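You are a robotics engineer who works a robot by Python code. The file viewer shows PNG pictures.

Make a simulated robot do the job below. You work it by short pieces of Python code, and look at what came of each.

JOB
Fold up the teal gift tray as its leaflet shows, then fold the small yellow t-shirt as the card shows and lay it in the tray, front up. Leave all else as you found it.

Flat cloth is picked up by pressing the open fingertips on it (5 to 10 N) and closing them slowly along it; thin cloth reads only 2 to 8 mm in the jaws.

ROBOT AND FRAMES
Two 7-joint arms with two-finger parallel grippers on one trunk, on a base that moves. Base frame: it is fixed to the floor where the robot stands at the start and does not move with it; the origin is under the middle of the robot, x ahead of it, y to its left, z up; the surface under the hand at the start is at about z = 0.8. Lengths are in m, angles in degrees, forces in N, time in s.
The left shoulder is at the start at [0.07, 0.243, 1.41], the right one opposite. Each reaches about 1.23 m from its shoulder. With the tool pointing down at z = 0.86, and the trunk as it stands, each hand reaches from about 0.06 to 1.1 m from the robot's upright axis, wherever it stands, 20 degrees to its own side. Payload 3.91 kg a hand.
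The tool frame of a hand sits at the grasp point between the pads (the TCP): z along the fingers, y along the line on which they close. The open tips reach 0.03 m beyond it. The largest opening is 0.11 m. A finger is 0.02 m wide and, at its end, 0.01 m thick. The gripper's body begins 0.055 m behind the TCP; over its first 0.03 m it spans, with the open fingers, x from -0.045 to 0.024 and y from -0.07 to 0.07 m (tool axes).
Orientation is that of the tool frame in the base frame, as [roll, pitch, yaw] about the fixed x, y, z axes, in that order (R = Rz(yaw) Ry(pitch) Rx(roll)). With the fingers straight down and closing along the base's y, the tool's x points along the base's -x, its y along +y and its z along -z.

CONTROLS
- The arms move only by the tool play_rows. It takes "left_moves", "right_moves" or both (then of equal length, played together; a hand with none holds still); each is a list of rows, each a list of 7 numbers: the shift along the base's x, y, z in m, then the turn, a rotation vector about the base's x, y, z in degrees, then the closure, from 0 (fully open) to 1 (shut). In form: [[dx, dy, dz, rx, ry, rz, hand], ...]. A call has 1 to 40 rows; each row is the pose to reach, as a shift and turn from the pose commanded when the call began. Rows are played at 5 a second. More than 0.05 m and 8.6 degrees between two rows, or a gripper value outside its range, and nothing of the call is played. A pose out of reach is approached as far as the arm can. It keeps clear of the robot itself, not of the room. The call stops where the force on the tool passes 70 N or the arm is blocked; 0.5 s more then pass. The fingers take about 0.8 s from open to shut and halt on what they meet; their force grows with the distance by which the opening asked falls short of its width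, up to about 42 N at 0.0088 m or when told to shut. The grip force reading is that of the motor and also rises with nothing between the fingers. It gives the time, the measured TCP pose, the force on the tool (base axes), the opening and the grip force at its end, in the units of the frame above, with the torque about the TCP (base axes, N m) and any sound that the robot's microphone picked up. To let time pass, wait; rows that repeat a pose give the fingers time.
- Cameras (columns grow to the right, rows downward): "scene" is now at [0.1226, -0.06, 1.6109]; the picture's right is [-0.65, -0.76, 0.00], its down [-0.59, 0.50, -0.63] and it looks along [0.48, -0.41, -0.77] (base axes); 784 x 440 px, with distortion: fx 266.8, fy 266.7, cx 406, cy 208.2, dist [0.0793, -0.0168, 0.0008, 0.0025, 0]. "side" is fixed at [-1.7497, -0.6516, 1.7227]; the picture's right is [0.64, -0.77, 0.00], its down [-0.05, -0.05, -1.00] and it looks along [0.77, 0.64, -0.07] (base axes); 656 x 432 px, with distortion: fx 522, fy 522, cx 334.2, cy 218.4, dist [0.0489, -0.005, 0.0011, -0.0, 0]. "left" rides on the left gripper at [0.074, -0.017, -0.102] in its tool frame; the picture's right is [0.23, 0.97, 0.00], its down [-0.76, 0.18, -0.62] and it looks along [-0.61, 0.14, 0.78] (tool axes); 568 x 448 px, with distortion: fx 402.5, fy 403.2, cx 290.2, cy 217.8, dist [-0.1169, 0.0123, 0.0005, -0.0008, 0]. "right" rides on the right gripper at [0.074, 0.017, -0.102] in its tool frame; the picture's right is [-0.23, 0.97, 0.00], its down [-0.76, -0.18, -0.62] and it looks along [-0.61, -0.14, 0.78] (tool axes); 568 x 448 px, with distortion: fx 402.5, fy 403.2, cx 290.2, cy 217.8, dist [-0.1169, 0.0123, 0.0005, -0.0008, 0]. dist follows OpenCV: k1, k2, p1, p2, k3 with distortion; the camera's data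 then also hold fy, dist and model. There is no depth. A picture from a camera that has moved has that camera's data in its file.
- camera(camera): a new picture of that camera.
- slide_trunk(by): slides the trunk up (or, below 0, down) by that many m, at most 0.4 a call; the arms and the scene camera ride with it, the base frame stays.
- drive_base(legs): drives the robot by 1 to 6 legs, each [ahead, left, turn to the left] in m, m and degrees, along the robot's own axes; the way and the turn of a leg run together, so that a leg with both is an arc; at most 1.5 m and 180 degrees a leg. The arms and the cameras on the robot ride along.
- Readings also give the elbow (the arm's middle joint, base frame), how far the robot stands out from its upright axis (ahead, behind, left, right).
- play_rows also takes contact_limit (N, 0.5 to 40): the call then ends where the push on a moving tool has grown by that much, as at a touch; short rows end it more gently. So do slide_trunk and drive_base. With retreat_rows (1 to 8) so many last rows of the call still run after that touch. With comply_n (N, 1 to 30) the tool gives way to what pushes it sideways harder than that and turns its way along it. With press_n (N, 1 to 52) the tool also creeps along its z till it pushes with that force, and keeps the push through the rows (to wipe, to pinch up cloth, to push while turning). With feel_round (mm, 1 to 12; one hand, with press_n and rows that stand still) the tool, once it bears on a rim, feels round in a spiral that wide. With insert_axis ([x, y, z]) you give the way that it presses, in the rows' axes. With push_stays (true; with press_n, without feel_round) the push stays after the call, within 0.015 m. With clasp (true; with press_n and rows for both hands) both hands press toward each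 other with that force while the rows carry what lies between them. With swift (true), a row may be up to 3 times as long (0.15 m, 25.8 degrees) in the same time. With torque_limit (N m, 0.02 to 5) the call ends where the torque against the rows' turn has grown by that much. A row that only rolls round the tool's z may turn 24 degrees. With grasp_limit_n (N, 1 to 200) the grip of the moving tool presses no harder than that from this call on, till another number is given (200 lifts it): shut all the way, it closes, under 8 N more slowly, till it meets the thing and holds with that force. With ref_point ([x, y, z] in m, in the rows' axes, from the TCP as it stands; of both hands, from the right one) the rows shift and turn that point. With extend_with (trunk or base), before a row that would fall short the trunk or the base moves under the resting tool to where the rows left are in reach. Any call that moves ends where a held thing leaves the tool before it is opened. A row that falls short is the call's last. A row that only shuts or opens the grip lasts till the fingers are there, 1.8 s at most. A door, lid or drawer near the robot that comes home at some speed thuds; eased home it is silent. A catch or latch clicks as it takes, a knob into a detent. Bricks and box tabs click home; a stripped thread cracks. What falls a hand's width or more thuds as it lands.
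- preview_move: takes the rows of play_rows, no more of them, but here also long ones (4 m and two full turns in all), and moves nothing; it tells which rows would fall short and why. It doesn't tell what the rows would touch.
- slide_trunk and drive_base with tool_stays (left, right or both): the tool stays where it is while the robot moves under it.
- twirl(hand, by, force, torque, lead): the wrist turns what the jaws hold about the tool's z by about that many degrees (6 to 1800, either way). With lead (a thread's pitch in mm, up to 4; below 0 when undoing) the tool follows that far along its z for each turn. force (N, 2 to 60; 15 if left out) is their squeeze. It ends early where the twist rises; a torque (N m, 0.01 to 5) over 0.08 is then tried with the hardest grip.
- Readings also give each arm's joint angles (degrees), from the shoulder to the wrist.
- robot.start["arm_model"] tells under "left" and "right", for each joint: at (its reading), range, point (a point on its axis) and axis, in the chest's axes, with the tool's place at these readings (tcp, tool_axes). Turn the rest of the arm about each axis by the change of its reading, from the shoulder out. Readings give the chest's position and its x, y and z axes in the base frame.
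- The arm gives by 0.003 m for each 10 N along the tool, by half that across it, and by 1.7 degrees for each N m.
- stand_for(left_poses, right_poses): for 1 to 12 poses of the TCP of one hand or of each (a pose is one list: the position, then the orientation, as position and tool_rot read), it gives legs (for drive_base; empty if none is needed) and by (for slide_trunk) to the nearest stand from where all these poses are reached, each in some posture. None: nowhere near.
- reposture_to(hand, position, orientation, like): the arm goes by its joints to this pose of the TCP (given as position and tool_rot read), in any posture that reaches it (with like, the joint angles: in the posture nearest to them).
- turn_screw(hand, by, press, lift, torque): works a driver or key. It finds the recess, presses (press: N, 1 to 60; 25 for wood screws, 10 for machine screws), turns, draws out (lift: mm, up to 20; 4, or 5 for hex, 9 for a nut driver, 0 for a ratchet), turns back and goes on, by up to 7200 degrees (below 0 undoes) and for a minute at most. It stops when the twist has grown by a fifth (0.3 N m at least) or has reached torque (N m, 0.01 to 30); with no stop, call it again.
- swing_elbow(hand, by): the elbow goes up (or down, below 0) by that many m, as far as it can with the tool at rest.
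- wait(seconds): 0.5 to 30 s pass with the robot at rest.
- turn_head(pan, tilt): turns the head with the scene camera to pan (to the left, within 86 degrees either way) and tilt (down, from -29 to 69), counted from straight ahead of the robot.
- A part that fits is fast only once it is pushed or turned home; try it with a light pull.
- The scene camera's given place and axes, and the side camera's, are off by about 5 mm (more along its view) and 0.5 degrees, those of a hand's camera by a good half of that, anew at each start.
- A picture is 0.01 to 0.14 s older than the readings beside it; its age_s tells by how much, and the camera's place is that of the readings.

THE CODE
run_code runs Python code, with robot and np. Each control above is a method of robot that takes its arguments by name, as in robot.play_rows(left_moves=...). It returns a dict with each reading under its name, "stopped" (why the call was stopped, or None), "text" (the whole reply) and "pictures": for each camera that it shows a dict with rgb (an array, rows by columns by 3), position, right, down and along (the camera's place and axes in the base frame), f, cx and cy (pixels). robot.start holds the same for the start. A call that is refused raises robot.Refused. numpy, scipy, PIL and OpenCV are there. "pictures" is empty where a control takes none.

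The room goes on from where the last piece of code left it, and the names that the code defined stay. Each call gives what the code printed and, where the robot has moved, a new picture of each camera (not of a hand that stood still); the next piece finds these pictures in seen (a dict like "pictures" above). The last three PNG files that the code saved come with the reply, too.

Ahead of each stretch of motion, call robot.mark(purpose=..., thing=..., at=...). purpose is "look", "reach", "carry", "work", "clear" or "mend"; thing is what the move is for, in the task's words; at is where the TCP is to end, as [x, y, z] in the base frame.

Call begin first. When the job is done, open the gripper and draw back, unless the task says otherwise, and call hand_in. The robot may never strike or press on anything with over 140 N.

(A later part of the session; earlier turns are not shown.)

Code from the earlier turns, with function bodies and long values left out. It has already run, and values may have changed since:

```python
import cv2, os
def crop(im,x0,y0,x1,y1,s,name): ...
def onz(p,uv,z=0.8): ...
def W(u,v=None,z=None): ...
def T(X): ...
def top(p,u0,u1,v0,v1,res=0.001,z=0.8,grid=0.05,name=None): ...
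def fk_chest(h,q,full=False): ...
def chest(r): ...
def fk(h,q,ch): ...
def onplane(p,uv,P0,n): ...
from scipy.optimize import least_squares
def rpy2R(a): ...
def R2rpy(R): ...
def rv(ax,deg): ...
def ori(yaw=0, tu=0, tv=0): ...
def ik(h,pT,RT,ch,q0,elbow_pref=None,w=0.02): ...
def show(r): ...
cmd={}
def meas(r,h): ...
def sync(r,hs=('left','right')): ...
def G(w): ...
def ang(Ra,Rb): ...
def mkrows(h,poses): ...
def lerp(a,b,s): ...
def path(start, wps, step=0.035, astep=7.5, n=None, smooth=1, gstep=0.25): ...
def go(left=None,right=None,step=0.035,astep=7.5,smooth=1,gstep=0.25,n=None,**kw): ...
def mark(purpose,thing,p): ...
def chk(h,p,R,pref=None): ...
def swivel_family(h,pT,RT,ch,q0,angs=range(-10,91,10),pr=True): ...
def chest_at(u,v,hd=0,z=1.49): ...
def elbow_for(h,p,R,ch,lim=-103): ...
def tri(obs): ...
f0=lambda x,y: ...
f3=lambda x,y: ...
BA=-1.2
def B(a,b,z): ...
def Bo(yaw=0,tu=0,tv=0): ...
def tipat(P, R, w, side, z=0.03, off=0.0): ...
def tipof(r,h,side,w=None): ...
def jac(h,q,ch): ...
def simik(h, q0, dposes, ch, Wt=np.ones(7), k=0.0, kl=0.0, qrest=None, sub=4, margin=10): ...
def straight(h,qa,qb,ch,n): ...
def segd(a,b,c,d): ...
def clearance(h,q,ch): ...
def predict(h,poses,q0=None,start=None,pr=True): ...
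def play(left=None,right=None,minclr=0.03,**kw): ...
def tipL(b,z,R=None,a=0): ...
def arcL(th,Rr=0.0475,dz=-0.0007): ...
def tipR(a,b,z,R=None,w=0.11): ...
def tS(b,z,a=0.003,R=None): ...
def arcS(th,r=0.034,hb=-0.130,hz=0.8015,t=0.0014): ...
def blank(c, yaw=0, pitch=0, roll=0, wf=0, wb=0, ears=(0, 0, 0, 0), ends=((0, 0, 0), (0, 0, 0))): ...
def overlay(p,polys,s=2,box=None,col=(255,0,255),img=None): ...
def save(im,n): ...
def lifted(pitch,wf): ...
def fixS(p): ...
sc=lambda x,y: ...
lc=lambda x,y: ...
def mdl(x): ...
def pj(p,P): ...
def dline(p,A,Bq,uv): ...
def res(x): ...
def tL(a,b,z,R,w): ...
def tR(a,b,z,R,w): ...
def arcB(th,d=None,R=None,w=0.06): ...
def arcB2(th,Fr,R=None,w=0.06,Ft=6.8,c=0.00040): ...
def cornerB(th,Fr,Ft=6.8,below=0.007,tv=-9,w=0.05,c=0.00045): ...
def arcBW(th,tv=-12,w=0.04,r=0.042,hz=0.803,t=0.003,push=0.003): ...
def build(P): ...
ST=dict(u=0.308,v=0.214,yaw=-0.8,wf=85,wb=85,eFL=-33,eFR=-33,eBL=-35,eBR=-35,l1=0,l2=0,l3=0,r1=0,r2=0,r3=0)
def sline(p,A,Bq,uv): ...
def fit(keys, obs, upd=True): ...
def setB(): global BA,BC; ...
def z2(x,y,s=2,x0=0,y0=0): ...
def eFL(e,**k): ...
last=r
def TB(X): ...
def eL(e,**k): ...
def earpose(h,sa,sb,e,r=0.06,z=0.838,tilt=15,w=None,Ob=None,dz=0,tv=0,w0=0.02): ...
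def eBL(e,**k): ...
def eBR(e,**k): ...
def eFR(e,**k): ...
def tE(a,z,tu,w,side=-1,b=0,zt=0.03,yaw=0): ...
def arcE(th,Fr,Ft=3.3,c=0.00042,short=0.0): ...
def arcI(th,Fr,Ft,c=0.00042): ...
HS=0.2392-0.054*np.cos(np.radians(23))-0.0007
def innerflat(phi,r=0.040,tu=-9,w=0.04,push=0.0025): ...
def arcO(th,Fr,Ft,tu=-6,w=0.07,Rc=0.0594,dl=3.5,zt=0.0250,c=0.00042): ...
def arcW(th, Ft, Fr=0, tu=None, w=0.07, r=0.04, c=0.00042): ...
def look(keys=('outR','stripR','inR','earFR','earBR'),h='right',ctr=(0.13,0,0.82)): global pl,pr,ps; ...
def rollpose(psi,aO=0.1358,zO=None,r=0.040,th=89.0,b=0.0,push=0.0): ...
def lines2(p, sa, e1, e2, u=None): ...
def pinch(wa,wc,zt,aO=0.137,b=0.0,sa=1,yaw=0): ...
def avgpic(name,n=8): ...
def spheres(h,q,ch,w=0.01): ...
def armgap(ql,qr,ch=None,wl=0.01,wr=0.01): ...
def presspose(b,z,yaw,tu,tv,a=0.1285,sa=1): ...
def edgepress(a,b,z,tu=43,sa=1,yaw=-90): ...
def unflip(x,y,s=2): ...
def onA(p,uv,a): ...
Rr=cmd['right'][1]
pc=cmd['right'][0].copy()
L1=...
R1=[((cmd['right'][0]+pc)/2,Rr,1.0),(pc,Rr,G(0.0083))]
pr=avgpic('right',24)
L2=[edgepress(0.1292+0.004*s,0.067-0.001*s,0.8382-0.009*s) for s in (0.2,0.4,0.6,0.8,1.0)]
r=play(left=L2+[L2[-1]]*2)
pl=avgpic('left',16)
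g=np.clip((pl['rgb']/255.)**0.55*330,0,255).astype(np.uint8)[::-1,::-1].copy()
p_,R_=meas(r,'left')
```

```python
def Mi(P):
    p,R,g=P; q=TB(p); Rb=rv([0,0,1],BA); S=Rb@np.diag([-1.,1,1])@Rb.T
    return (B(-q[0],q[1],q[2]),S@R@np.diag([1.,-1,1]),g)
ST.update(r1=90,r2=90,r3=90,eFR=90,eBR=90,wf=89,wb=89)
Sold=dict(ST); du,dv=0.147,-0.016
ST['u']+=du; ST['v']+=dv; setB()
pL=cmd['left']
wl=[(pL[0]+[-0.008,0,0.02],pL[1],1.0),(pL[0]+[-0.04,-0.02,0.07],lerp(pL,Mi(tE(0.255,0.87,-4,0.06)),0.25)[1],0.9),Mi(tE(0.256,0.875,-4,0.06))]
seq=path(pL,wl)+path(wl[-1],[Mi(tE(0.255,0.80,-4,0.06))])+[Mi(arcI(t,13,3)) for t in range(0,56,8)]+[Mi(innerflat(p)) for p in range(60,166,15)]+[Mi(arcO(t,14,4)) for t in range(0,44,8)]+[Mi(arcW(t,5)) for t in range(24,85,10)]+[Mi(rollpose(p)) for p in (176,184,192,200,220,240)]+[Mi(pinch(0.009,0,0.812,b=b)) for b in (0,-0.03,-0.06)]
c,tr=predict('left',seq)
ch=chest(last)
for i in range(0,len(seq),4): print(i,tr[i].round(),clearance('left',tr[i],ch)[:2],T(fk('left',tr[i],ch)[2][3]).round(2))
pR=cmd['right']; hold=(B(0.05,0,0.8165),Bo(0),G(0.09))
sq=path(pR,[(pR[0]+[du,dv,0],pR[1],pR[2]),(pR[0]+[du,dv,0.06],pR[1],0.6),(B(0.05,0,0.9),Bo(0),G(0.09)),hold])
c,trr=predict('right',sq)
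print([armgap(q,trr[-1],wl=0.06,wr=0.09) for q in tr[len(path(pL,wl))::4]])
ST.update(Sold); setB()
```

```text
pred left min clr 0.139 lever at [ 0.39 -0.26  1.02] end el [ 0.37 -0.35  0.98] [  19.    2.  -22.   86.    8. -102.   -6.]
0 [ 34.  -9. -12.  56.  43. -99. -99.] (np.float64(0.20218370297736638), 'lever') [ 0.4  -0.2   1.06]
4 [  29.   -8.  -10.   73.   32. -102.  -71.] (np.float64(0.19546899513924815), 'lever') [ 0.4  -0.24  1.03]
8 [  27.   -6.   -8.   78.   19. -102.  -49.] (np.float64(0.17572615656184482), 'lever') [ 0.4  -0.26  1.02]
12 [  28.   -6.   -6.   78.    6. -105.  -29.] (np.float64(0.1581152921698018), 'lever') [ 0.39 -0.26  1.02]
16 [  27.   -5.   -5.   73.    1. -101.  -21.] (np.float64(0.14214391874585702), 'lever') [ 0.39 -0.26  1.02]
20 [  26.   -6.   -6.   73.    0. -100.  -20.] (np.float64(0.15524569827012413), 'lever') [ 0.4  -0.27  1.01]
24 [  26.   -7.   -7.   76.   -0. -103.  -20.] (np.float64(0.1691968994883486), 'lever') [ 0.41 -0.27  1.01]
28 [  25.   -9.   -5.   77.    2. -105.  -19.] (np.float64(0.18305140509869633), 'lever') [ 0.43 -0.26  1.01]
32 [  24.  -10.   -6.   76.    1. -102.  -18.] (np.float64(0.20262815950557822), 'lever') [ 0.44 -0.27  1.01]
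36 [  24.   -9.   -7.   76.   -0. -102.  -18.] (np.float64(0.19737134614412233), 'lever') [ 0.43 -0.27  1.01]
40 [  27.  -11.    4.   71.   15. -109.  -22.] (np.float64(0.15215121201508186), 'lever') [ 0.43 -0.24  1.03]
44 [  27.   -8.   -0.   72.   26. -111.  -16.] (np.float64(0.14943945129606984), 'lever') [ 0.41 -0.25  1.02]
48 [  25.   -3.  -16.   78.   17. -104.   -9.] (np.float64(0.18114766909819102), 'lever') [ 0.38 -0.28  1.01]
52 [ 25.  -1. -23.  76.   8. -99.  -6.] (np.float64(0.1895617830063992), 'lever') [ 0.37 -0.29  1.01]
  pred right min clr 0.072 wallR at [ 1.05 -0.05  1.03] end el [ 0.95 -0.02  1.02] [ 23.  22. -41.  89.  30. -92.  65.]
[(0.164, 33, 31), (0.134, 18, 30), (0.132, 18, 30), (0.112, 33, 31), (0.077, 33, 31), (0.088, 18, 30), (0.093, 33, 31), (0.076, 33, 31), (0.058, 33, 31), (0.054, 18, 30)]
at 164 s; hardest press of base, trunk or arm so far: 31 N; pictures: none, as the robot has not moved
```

```python
ST['u']+=du+0.0008; ST['v']+=dv; setB()
pL=cmd['left']; pR=cmd['right']
un=[(pL[0]+[-0.004,0.002,0.007],pL[1],1.0),(pL[0]+[-0.008,0.004,0.017],pL[1],1.0),(pL[0]+[-0.014,0.003,0.034],pL[1],1.0)]
Lend=Mi(tE(0.258,0.86,-4,0.06))
Lp=un+path(un[-1],[(pL[0]+[-0.05,-0.02,0.075],lerp(pL,Lend,0.25)[1],0.9),Mi(tE(0.25,0.885,-4,0.06)),Lend],n=19)
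pe=pR[0]+[du,dv,0.0005]
Rp=[pR]*3+path(pR,[(pe,pR[1],pR[2])],step=0.025)
Rp+=[(pe,pR[1],G(0.022)),(pe+[0,0,0.012],pR[1],G(0.03))]
Rp+=path(Rp[-1],[(pe+[0,0.003,0.058],pR[1],G(0.04)),(B(0.08,-0.02,0.908),Bo(0),G(0.07)),(B(0.05,0,0.88),Bo(0),G(0.09)),(B(0.05,0,0.84),Bo(0),G(0.09))],step=0.03)
print(len(Lp),len(Rp))
mark('carry','teal gift tray: slide it clear of the wall',pe)
n1=3+len(path(pR,[(pe,pR[1],pR[2])],step=0.025))
r=play(left=Lp[:n1],right=Rp[:n1],grasp_limit_n=200)
mark('reach','teal gift tray: left end flap and floor',Lend[0])
r=play(left=Lp[n1:],right=Rp[n1:])
pl=avgpic('left'); pr=avgpic('right'); ps=fixS(avgpic('scene'))
m=build(ST); sel={k:m[k] for k in m if k not in('earFR','earBR')}
save(overlay(pl,sel,2),'l.png')
c=pj(ps,B(-0.05,0,0.82))[0].astype(int); bx=(c[0]-75,c[1]-60,c[0]+75,c[1]+70)
save(np.hstack([overlay(ps,{},5,bx),overlay(ps,sel,5,bx)]),'s.png')
```

```text
22 20
  pred left min clr 0.185 lever at [ 0.4  -0.24  1.03] end el [ 0.4  -0.24  1.03] [  29.   -7.   -9.   75.   29. -102.  -64.]
  pred right min clr 0.073 wallR at [ 1.05 -0.06  1.02] end el [ 1.05 -0.06  1.02] [ 14.  29. -39. 104.  32. -95.  69.]
stopped: None | t 166.5
left T [0.3517 0.2619 0.9308] z [ 0.47  0.14 -0.87] y [-0.56  0.81 -0.17] F [ 0.1 -0.5  0.4] M [0.04 0.05 0.05] w 0.02 g 0.1 el [ 0.41 -0.25  1.02] q [  28   -7   -9   75   28 -101  -64]
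right T [0.5876 0.1511 0.8465] z [ 0.  0. -1.] y [-1.   -0.01 -0.  ] F [ 0.1 -0.2  0. ] M [0.   0.05 0.02] w 0.0094 g 7.2 el [ 1.05 -0.05  1.02] q [ 14  29 -39 104  31 -96  69]
  > left joints allow a turn about the tool's z of: [120.0, -20.0]
  > right joints allow a turn about the tool's z of: [140.0, -270.0]
  > hardest press of base, trunk or arm so far: 31 N
  > stops so far: 2
  pred left min clr 0.151 lever at [ 0.39 -0.26  1.02] end el [ 0.39 -0.26  1.02] [  27.   -6.   -5.   75.    0. -104.  -21.]
  pred right min clr 0.072 wallR at [ 1.05 -0.05  1.03] end el [ 0.96 -0.02  1.02] [ 23.  22. -41.  92.  31. -95.  66.]
stopped: None | t 169.5
left T [0.2257 0.2079 0.8922] z [ 0.07  0.   -1.  ] y [-1.   -0.   -0.07] F [-0.4 -0.1  0.5] M [ 0.02 -0.03  0.  ] w 0.061 g 0.0 el [ 0.4  -0.26  1.02] q [  26   -5   -6   76    1 -104  -21]
right T [0.5066 0.2102 0.8407] z [ 0. -0. -1.] y [-1.   -0.01 -0.  ] F [-0.1 -0.5  0. ] M [ 0.06 -0.01  0.  ] w 0.0883 g 0.1 el [ 0.96 -0.02  1.02] q [ 23  22 -41  92  31 -95  66]
  > left joints allow a turn about the tool's z of: [180.0, -30.0]
  > right joints allow a turn about the tool's z of: [140.0, -260.0]
  > hardest press of base, trunk or arm so far: 31 N
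  > stops so far: 2
at 170 s; hardest press of base, trunk or arm so far: 31 N; pictures: scene, right, left, side, l.png, s.png
```

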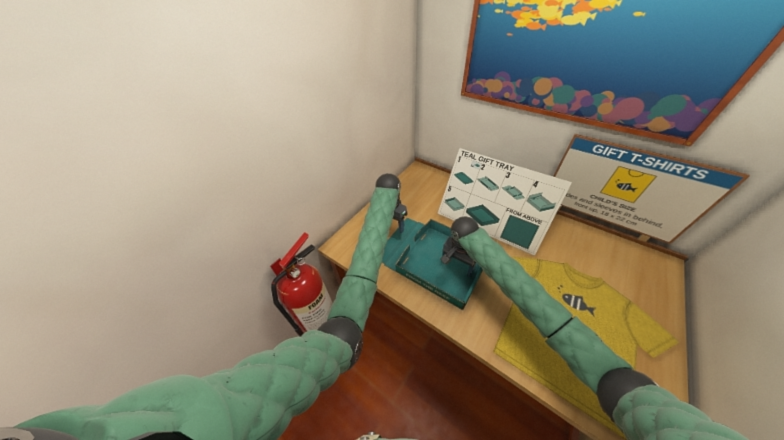

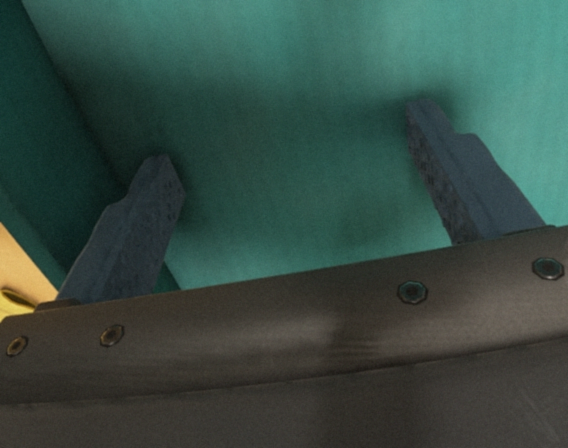

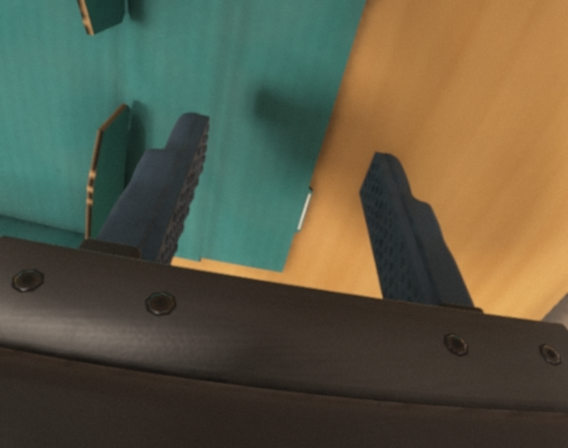

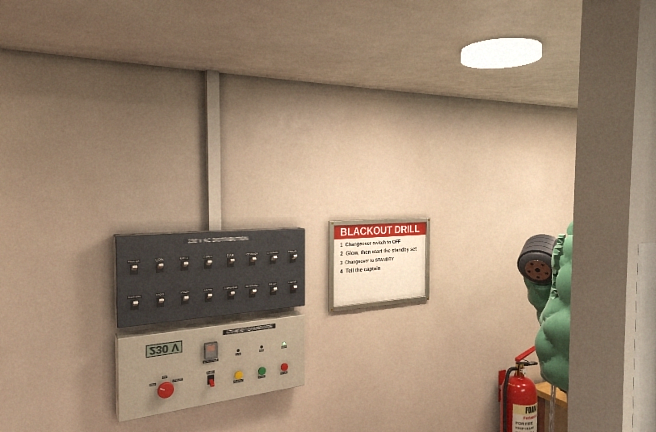

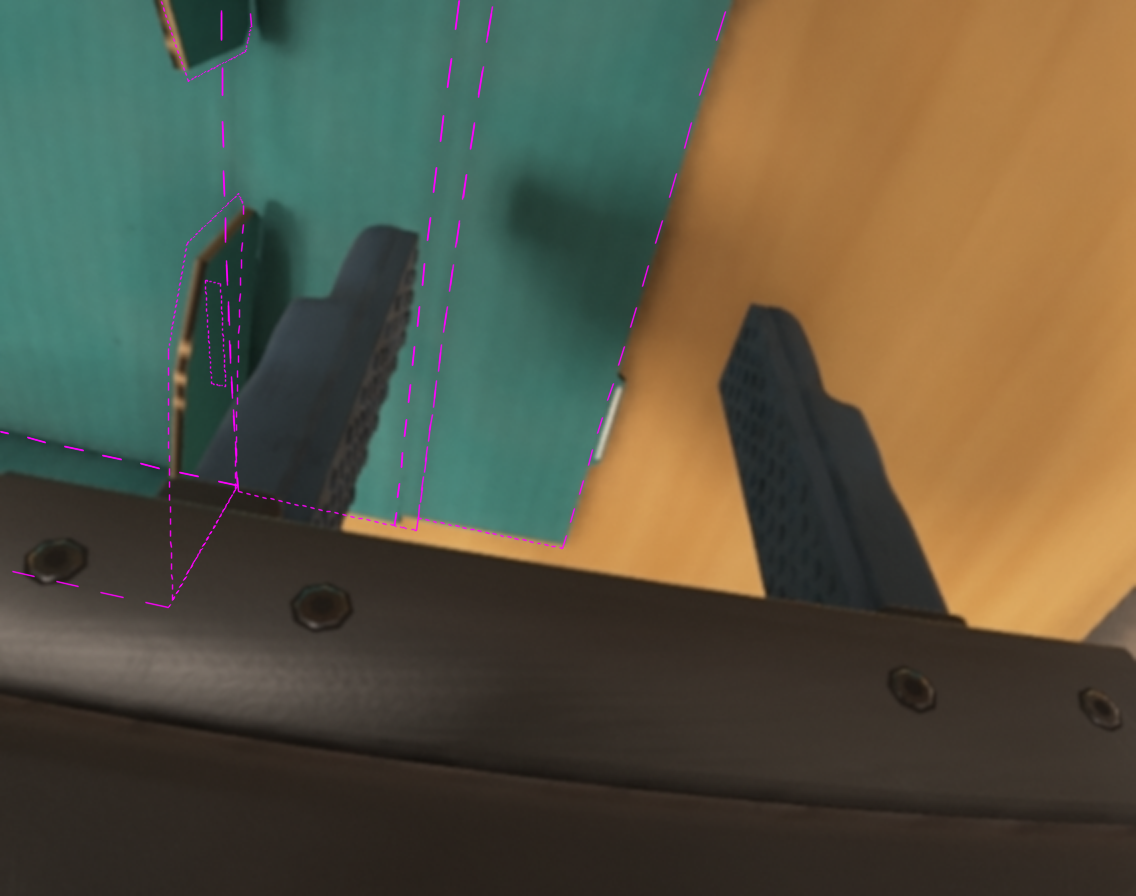

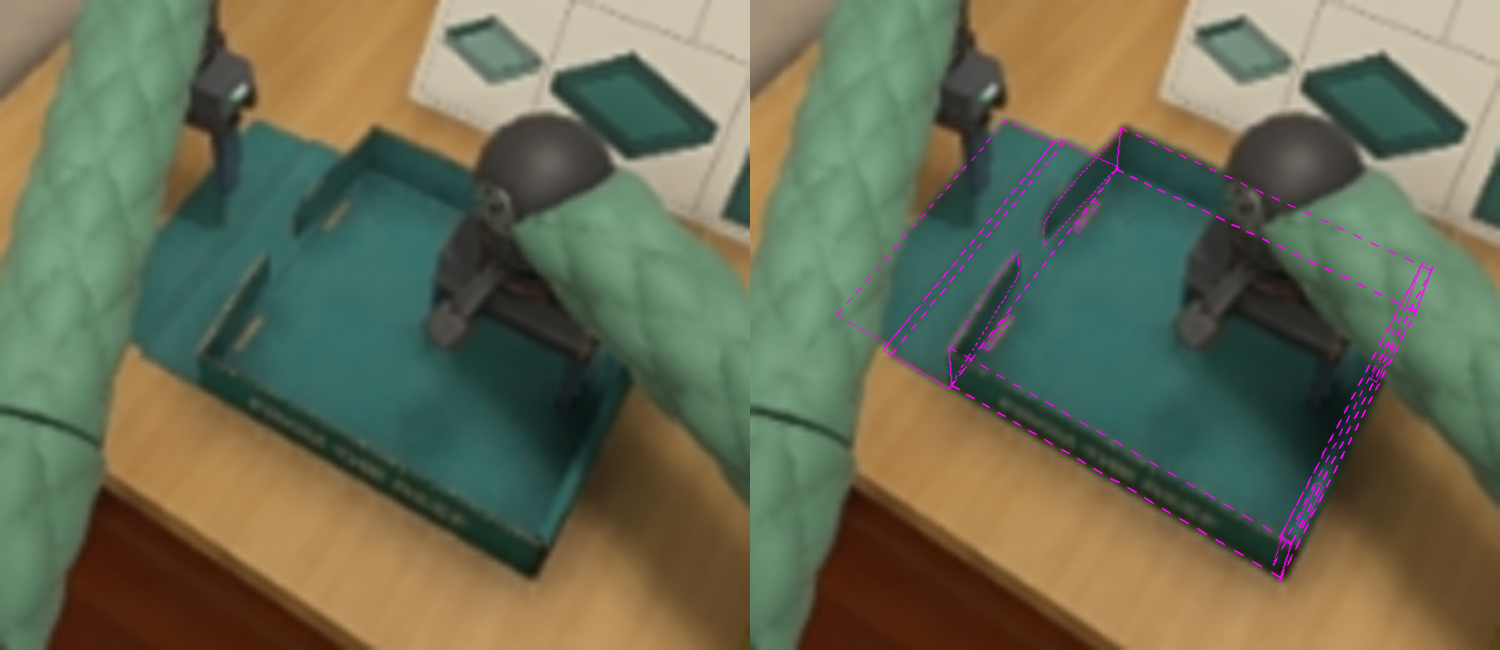

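```python
print(HS, TB(Mi(arcI(0,13,0))[0]+Mi(arcI(0,13,0))[1]@[0,0.03,0.03]).round(4))
Lp=path(cmd['left'],[Mi(tE(0.255,0.81,-4,0.06)),Mi(tE(0.253,0.7995,-4,0.06))],step=0.02)+[Mi(tE(a,0.7992,-4,0.06)) for a in (0.247,0.242,0.2385,0.2385)]
Rp=[(B(0.05,0,z),Bo(0),G(0.09)) for z in (0.834,0.829,0.823,0.818,0.816)]
mark('work','teal gift tray: left end flap',Lp[-1][0])
r=play(left=Lp,right=Rp)
print(TB(tipof(r,'left',1)).round(4))
```

```text
0.1887927379135682 [-0.2373 -0.      0.7997]
  pred left min clr 0.144 lever at [ 0.39 -0.27  1.01] end el [ 0.4  -0.27  1.01] [ 25.  -6.  -6.  71.   1. -97. -20.]
  pred right min clr 0.151 table at [ 0.95 -0.02  1.02] end el [ 0.95 -0.02  1.02] [ 22.  22. -41.  89.  30. -93.  65.]
stopped: None | t 171.7
left T [0.2393 0.208  0.8327] z [ 0.05 -0.   -1.  ] y [-1.   -0.   -0.05] F [-17.    1.7   0.2] M [ 0.01  0.48 -0.06] w 0.061 g 8.8 el [ 0.4  -0.27  1.01] q [ 26  -6  -7  70   0 -97 -20]
right T [0.5059 0.2107 0.8326] z [ 0. -0. -1.] y [-1.   -0.01  0.  ] F [10.1 -7.7 42.1] M [-0.2  -0.17 -0.02] w 0.0907 g 0.1 el [ 0.96 -0.02  1.02] q [ 23  22 -41  90  31 -94  65]
  > left joints allow a turn about the tool's z of: [180.0, -20.0]
  > right joints allow a turn about the tool's z of: [140.0, -260.0]
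  > hardest press of base, trunk or arm so far: 31 N
  > stops so far: 2
[-0.2452 -0.0003  0.8013]
at 172 s; hardest press of base, trunk or arm so far: 31 N; pictures: scene, right, left, side
```

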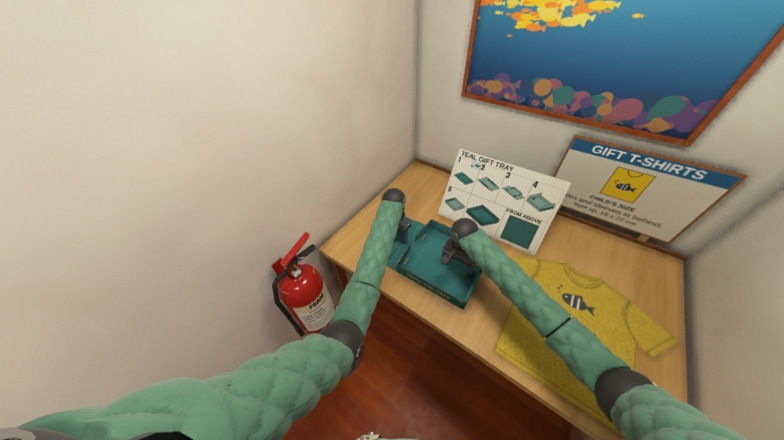

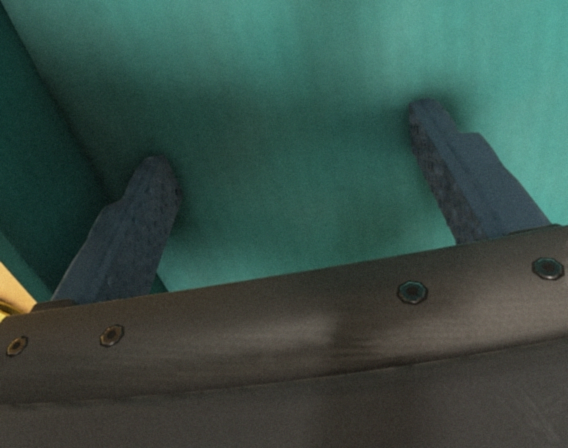

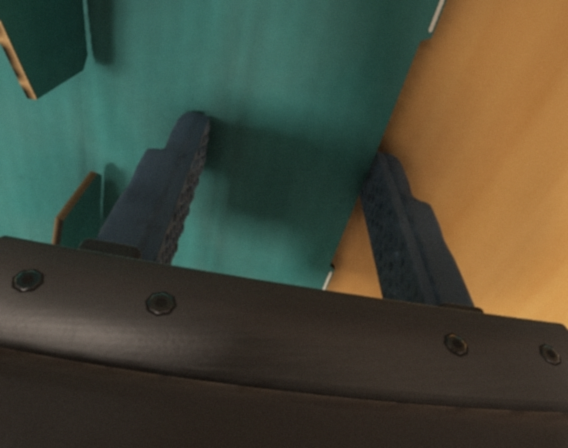

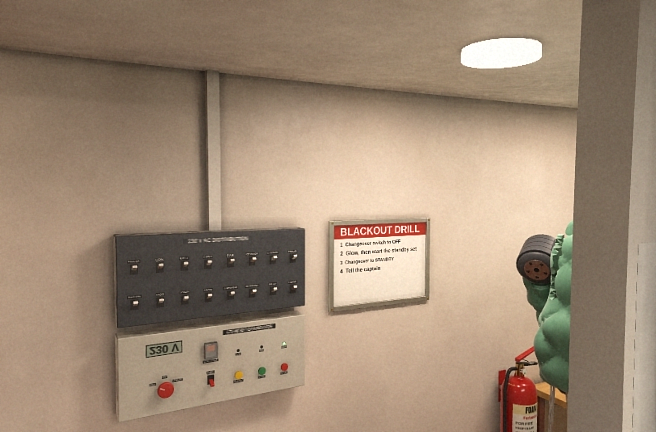

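```python
Lp=[Mi(tE(a,z,-4,0.06)) for a,z in ((0.2455,0.7985),(0.2465,0.7972),(0.2425,0.7968),(0.239,0.7968))]
def arcIL(th,Fr,Ft,dz=0):
    p,R,g=Mi(arcI(th,Fr,Ft)); return (p+[0,0,dz],R,g)
Lp+=[arcIL(t,f,ft,dz) for t,f,ft,dz in ((2,11,1,-0.002),(6,11,2,-0.002),(12,11,2,-0.0018),(19,11,3,-0.0015),(27,11,3,-0.001),(35,11,3,-0.001),(43,10,3,-0.0005),(50,10,3,0),(55,9,3,0))]
mark('work','teal gift tray: crease left inner wall',Lp[-1][0])
r=play(left=Lp)
tp=TB(tipof(r,'left',1)); print(tp.round(4))
ST.update(l2=27,l3=28); look(('outL','stripL','inL'),'left',(-0.15,0,0.82))
```

```text
pred left min clr 0.147 lever at [ 0.39 -0.27  1.01] end el [ 0.41 -0.27  1.01] [  25.   -7.   -7.   75.   -1. -102.  -19.]
stopped: None | t 174.7
left T [0.2623 0.2083 0.878 ] z [ 0.05 -0.   -1.  ] y [-1.   -0.01 -0.05] F [-9.9 -1.   6.5] M [-0.    0.39  0.02] w 0.0602 g 4.3 el [ 0.42 -0.27  1.01] q [  25   -7   -8   75    0 -102  -18]
right T [0.5059 0.2107 0.8327] z [ 0. -0. -1.] y [-1.   -0.01  0.  ] F [ 7.  -7.2 40.2] M [-0.19 -0.18  0.  ] w 0.0907 g 0.1 el [ 0.96 -0.02  1.02] q [ 23  22 -41  90  31 -94  65]
  > left joints allow a turn about the tool's z of: [190.0, -10.0]
  > hardest press of base, trunk or arm so far: 31 N
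  > stops so far: 2
[-0.2218 -0.0002  0.8466]
at 175 s; hardest press of base, trunk or arm so far: 31 N; pictures: scene, left, side, r.png, s.png
```

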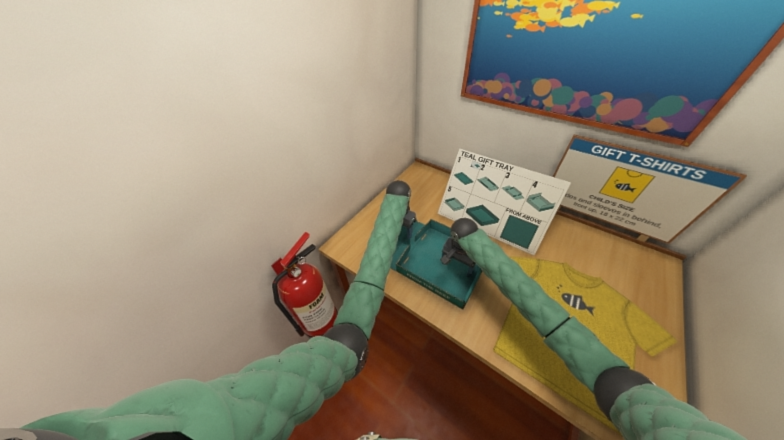

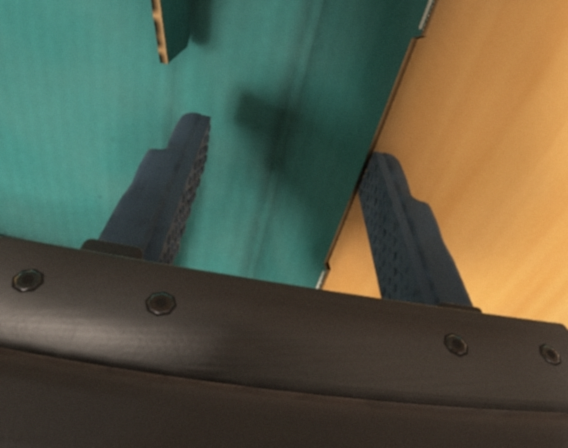

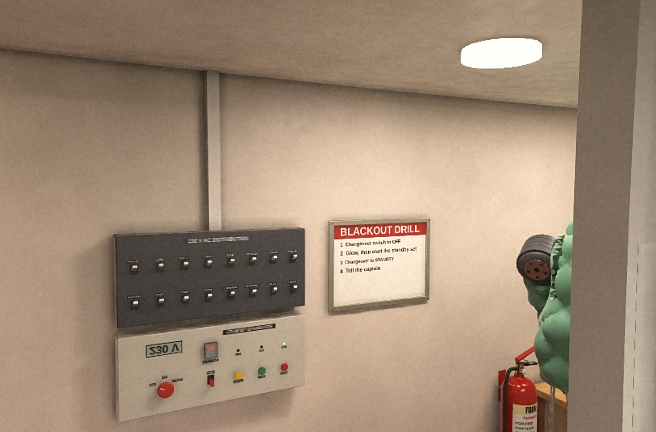

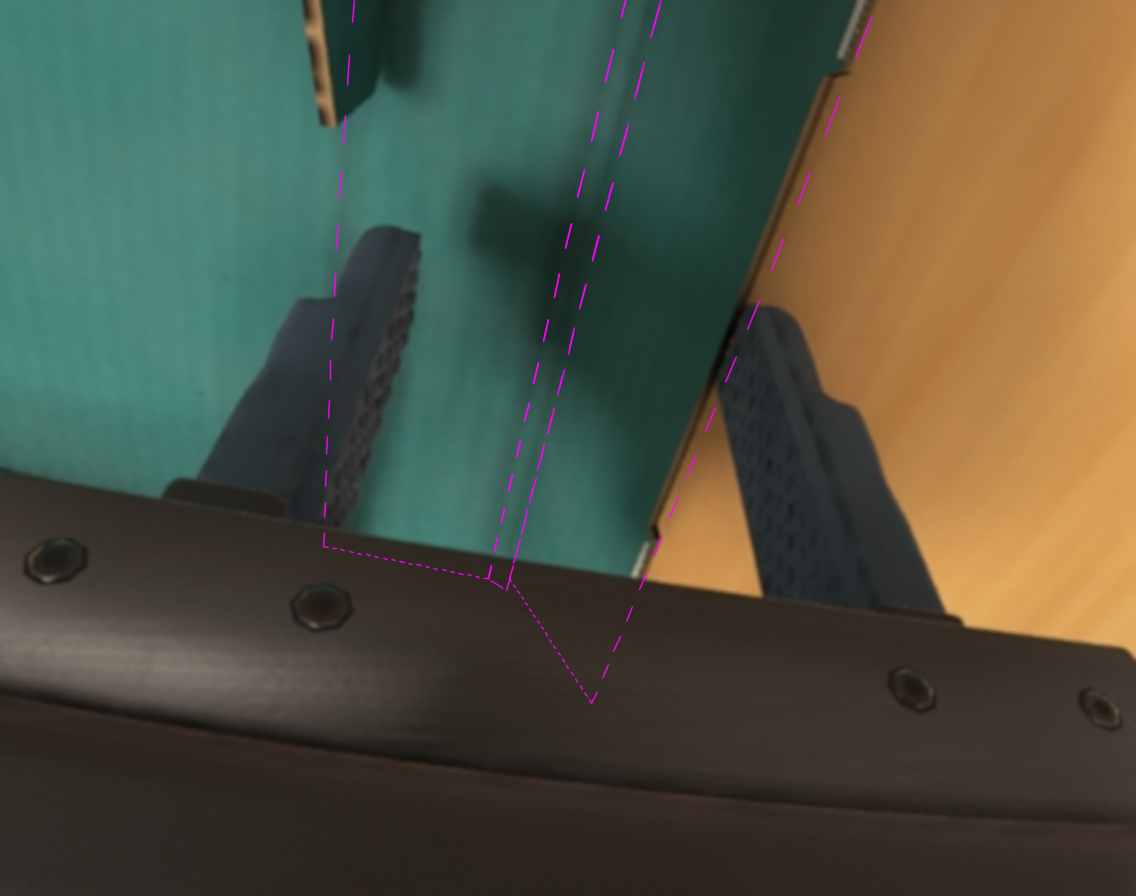

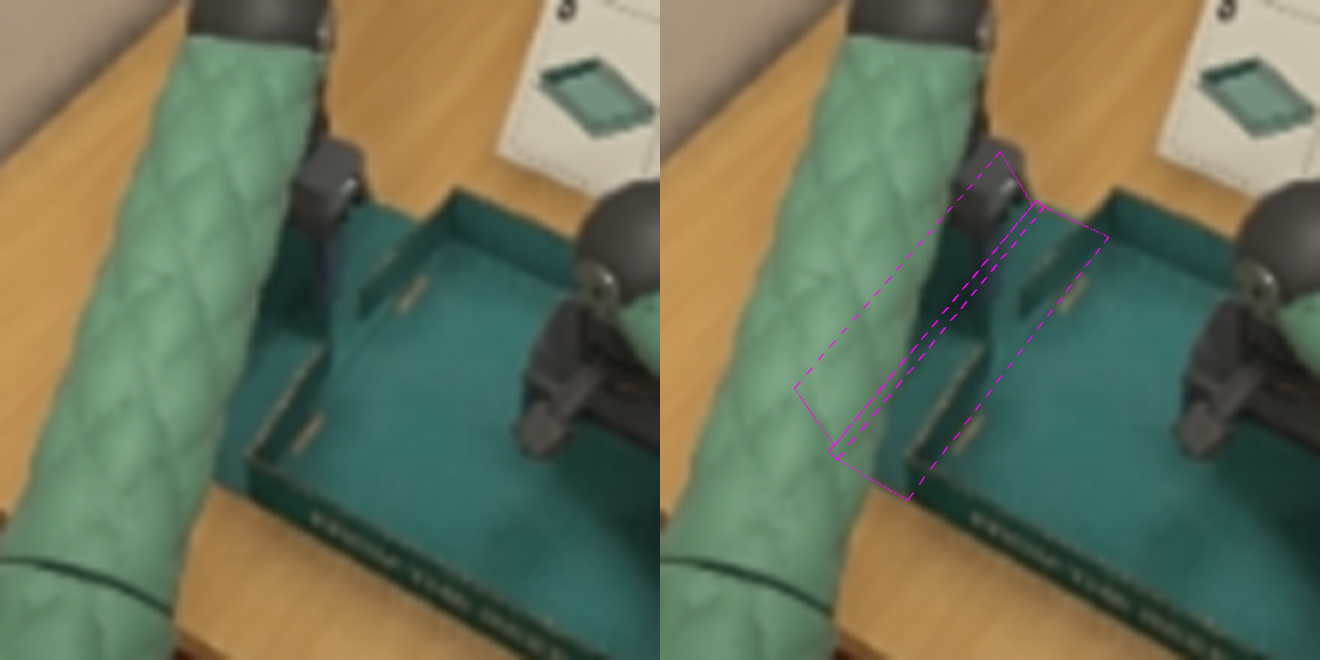

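```python
def edgeI(phi,Fr,Ft,tu=-9,w=0.05,c=0.0004):
    x=np.radians(phi); H2=np.array([0.1888,0.8015])+0.0065*np.array([np.cos(x/2),np.sin(x/2)])
    er=np.array([np.cos(x),np.sin(x)]); et=np.array([-np.sin(x),np.cos(x)])
    P=H2+0.05*er-0.0015*et+c*(-Fr*er+Ft*et)
    return tE(P[0],P[1],tu,w,zt=0.0185)
Lp=[arcIL(48,2,2),arcIL(37,-5,0),arcIL(25,-12,0),Mi(tE(0.2445,0.816,-7,0.055)),Mi(tE(0.240,0.8135,-9,0.05))]
Lp+=[Mi(edgeI(p,fr,2)) for p,fr in ((31,5),(41,6),(52,5),(64,3),(76,1))]
Lp+=[Mi(innerflat(p,w=w)) for p,w in ((88,0.046),(102,0.04),(116,0.04),(130,0.04),(143,0.04),(155,0.04),(163,0.04),(165,0.04))]
for q in Lp[2:12]:
    w=0.11*(1-q[2]); print(TB(q[0]+q[1]@[0,w/2,0.03]).round(4))
mark('work','teal gift tray: crease left inner wall',Lp[-1][0])
r=play(left=Lp)
print(TB(tipof(r,'left',1)).round(4))
pl=avgpic('left',4); save(pl['rgb'],'l0.png')
if not r['stopped'] and 1.5<np.linalg.norm(r['left_wrist_force'])<12:
    wp=[innerflat(p,push=0.0,w=w,tu=t) for p,w,t in ((150,0.045,-9),(130,0.05,-9),(110,0.058,-9),(92,0.065,-8))]
    wp+=[tE(0.207,0.838,-7,0.07),tE(0.204,0.815,-7,0.07),tE(0.203,0.801,-7,0.07)]
    wp=[Mi(q) for q in wp]
    mark('work','teal gift tray: left end wall',wp[-1][0])
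    r=go(left=wp,step=0.014)
    print(TB(tipof(r,'left',1)).round(4))
    ST.update(l2=42,l3=42); look(('outL','stripL','inL'),'left',(-0.15,0,0.82))
```

```text
[-0.2431 -0.      0.8248]
[-0.2445 -0.      0.816 ]
[-0.24   -0.      0.8135]
[-0.2348  0.      0.816 ]
[-0.2295  0.      0.8231]
[-0.2229  0.      0.8304]
[-0.2145 -0.      0.8371]
[-0.2048  0.      0.8421]
[-0.1936  0.      0.846 ]
[-0.1833  0.      0.8455]
  pred left min clr 0.140 lever at [ 0.39 -0.26  1.02] end el [ 0.45 -0.27  1.01] [  23.  -10.   -7.   74.    1. -101.  -17.]
stopped: None | t 179.0
left T [0.3197 0.2096 0.8506] z [ 0.16 -0.   -0.99] y [-0.99 -0.   -0.16] F [-0.1 -0.2  0.8] M [ 0.02 -0.    0.  ] w 0.04 g 0.0 el [ 0.44 -0.27  1.01] q [  23   -8   -9   74    5 -101  -15]
right T [0.5058 0.2108 0.8327] z [ 0. -0. -1.] y [-1.   -0.01  0.  ] F [ 6.8 -8.3 40.1] M [-0.2  -0.24  0.02] w 0.0907 g 0.0 el [ 0.95 -0.02  1.02] q [ 23  22 -41  90  31 -94  65]
  > left joints allow a turn about the tool's z of: [190.0, -10.0]
  > hardest press of base, trunk or arm so far: 31 N
  > stops so far: 2
[-0.1509  0.0006  0.8178]
at 179 s; hardest press of base, trunk or arm so far: 31 N; pictures: scene, left, side, l0.png
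```

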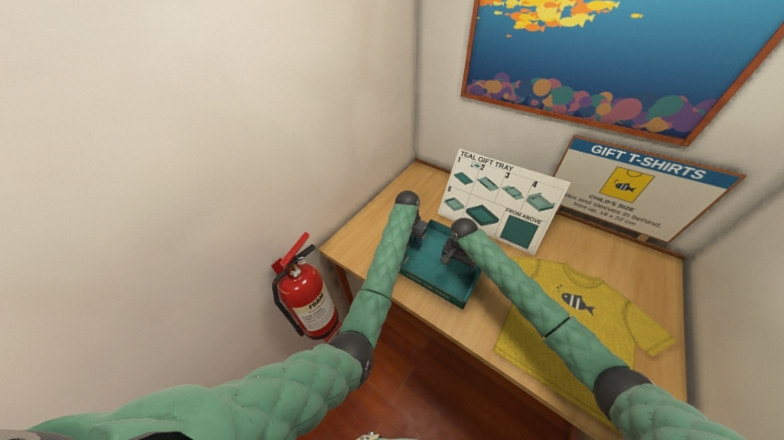

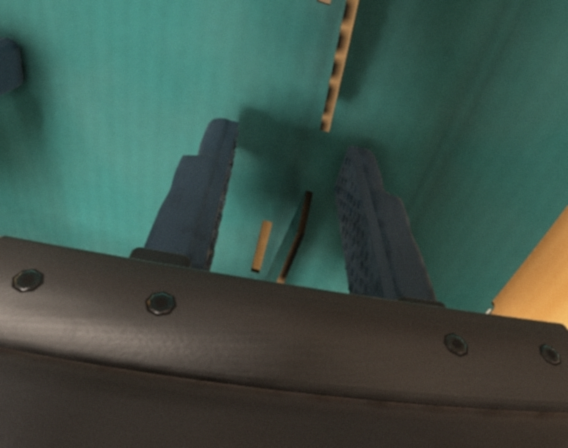

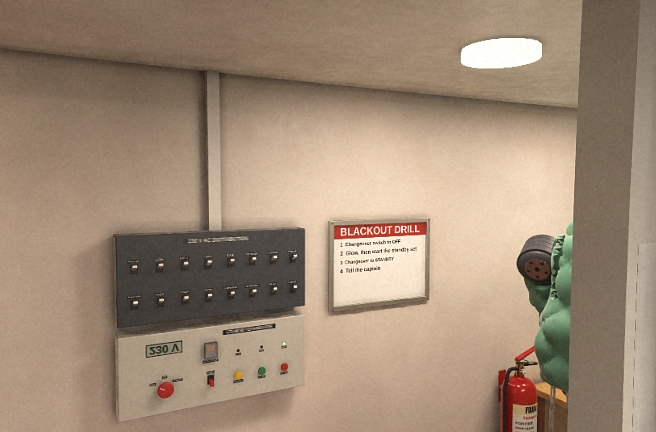

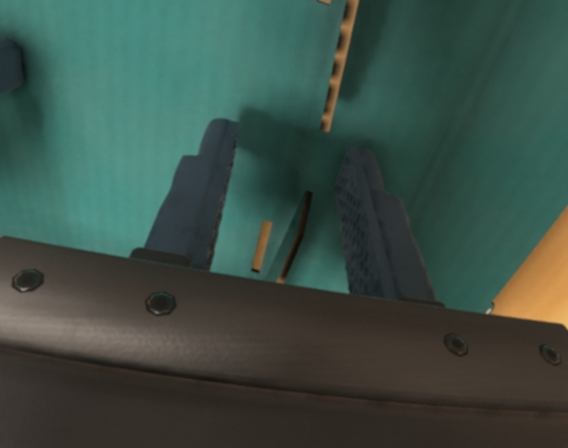

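```python
pl=avgpic('left',12)
crop(pl['rgb'],400,150,568,330,5,'l.png')
def innerangle(p,uvs,sa=-1):
    def P(phi):
        x=np.radians(phi); H2=np.array([0.1888,0.8015])+0.0065*np.array([np.cos(x/2),np.sin(x/2)]); er=np.array([np.cos(x),np.sin(x)]); et=np.array([-er[1],er[0]])
        return H2+0.05*er+0.0015*et
    s=least_squares(lambda x:[sline(p,B(sa*P(x[0])[0],0.0,P(x[0])[1]),B(sa*P(x[0])[0],0.06,P(x[0])[1]),uv) for uv in uvs],[15.],diff_step=1e-3)
    print(s.x,s.fun,P(s.x[0])); return s.x[0]
ph=innerangle(pl,[(566,207),(493,299)])
ST.update(l2=ph/2,l3=ph/2); look(('outL','stripL','inL'),'left',(-0.15,0,0.82))
```

```text
[11.1575] [-0.4508  0.541 ] [0.244  0.8133]
at 179 s; hardest press of base, trunk or arm so far: 31 N; pictures: l.png, r.png, s.png
```

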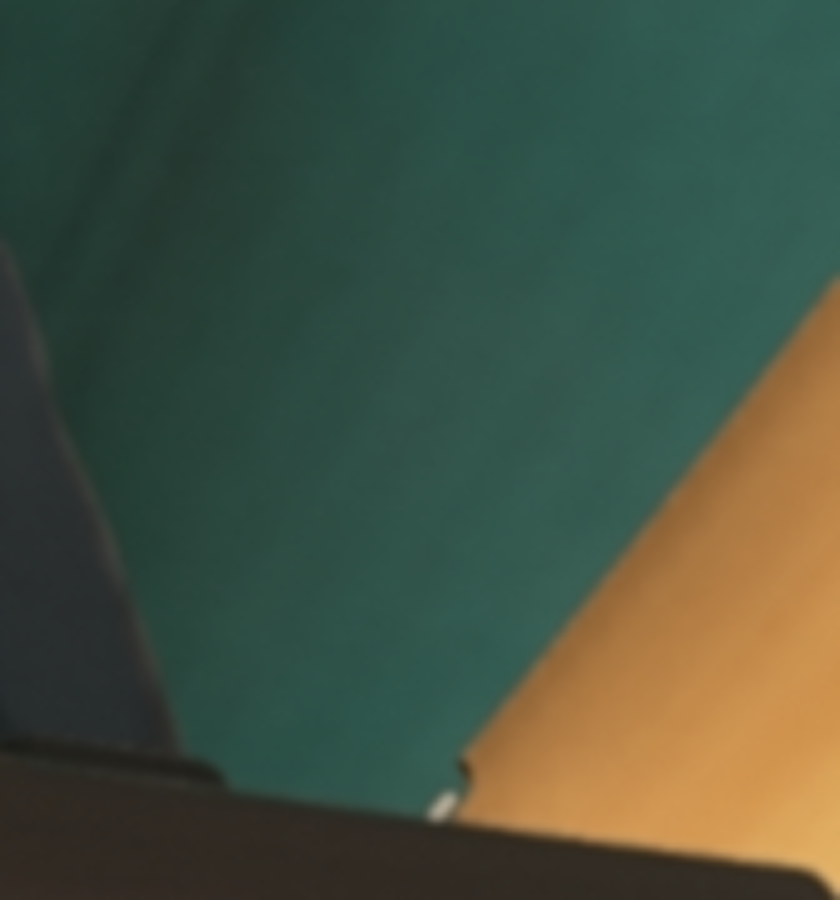

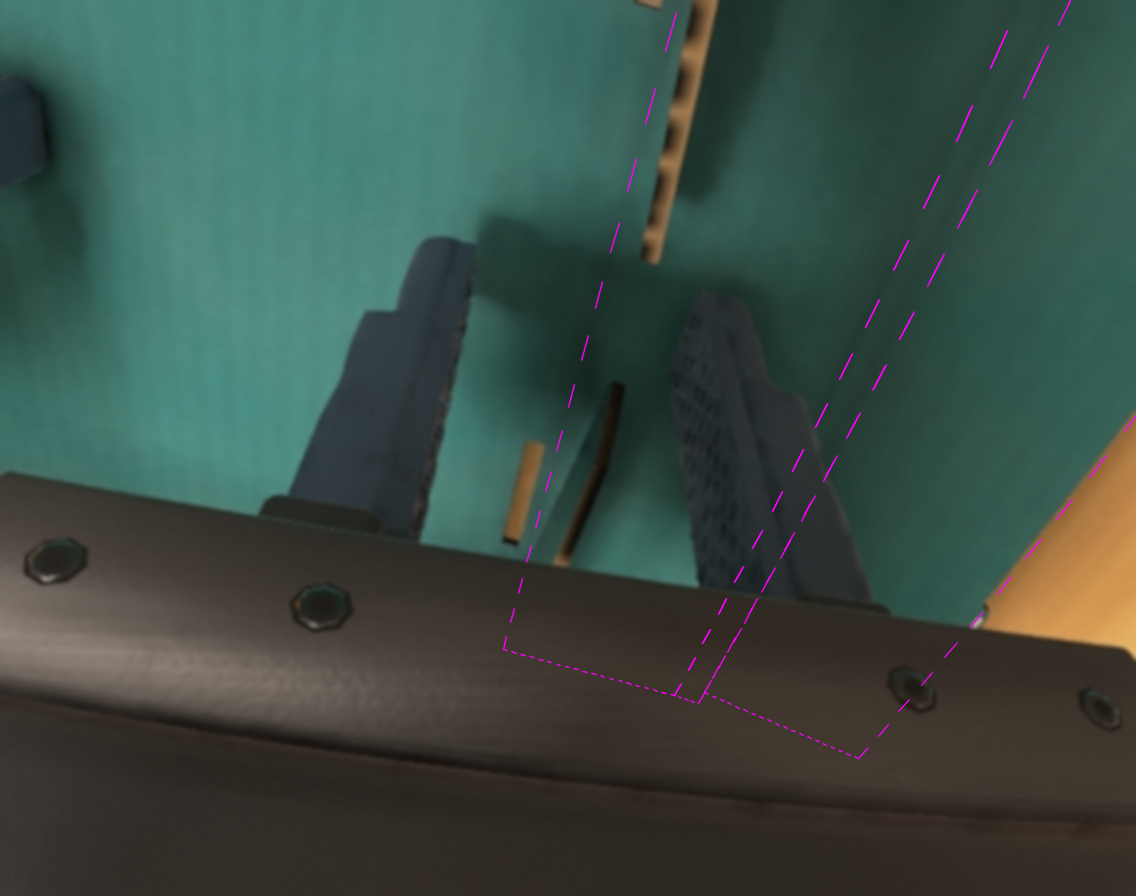

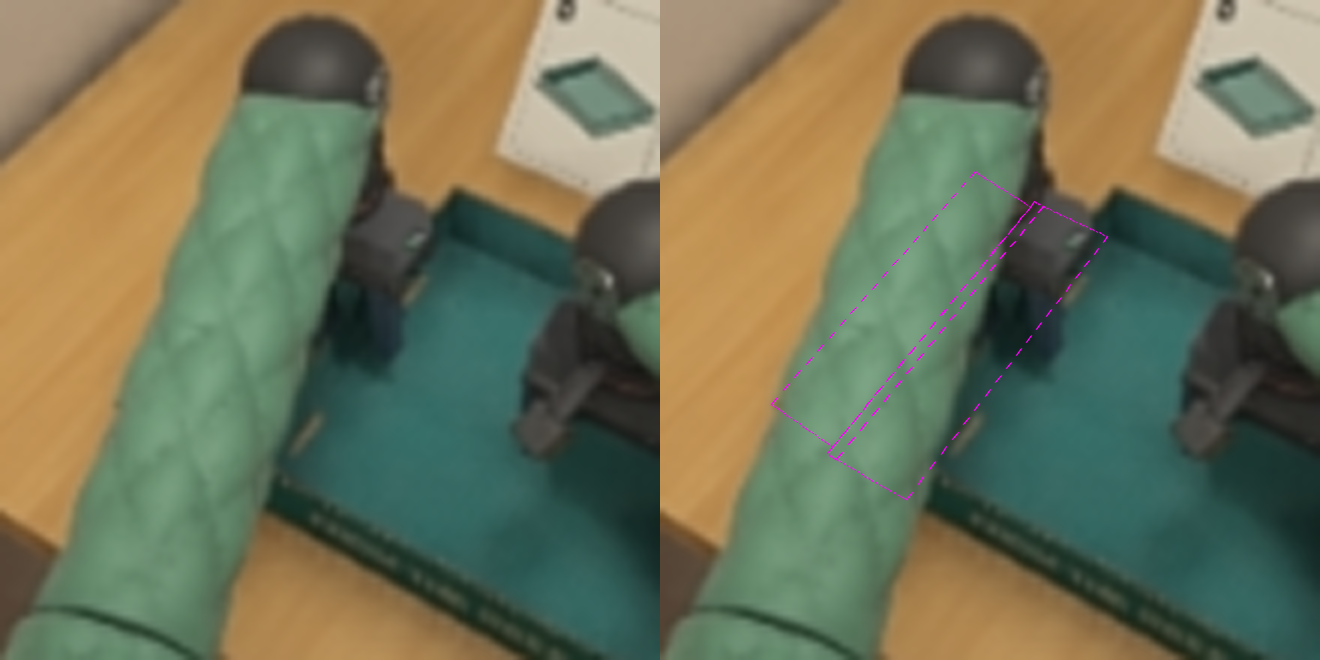

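```python
def edgeI(phi,Fr,Ft,tu=-9,w=0.05,c=0.0004,zt=0.0205):
    x=np.radians(phi); H2=np.array([0.1888,0.8015])+0.0065*np.array([np.cos(x/2),np.sin(x/2)])
    er=np.array([np.cos(x),np.sin(x)]); et=np.array([-np.sin(x),np.cos(x)])
    P=H2+0.05*er-0.0015*et+c*(-Fr*er+Ft*et)
    return tE(P[0],P[1],tu,w,zt=zt)
wp=[Mi(tE(0.20,0.826,-9,0.05)),Mi(tE(0.252,0.826,-9,0.05)),Mi(tE(0.254,0.810,-9,0.05)),Mi(tE(0.250,0.8015,-9,0.05))]
Lp=path(cmd['left'],wp,step=0.018,smooth=0.5)
Lp+=[Mi(edgeI(p,fr,ft)) for p,fr,ft in ((11,0,0),(12,8,0),(19,10,1),(28,10,2),(38,9,2),(49,7,3),(61,5,3),(72,2,3))]
mark('mend','teal gift tray: raise left inner wall again',Lp[-1][0])
r=play(left=Lp)
print(TB(tipof(r,'left',1)).round(4))
```

```text
pred left min clr 0.125 lever at [ 0.37 -0.27  1.02] end el [ 0.4  -0.27  1.01] [  26.   -6.   -7.   74.    7. -103.  -18.]
stopped: None | t 182.7
left T [0.2652 0.2086 0.8774] z [ 0.15 -0.   -0.99] y [-0.99 -0.01 -0.15] F [-5.8 -1.   2.9] M [-0.03  0.14 -0.01] w 0.0509 g 3.2 el [ 0.4  -0.27  1.01] q [  26   -6   -8   74    7 -103  -17]
right T [0.5058 0.2108 0.8327] z [ 0. -0. -1.] y [-1.   -0.01  0.  ] F [ 7.3 -7.4 40. ] M [-0.19 -0.2   0.01] w 0.0907 g 0.0 el [ 0.96 -0.02  1.02] q [ 23  22 -41  90  31 -94  65]
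  > left joints allow a turn about the tool's z of: [180.0, -30.0]
  > hardest press of base, trunk or arm so far: 31 N
  > stops so far: 2
[-0.211  0.     0.844]
at 183 s; hardest press of base, trunk or arm so far: 31 N; pictures: scene, left, side
```

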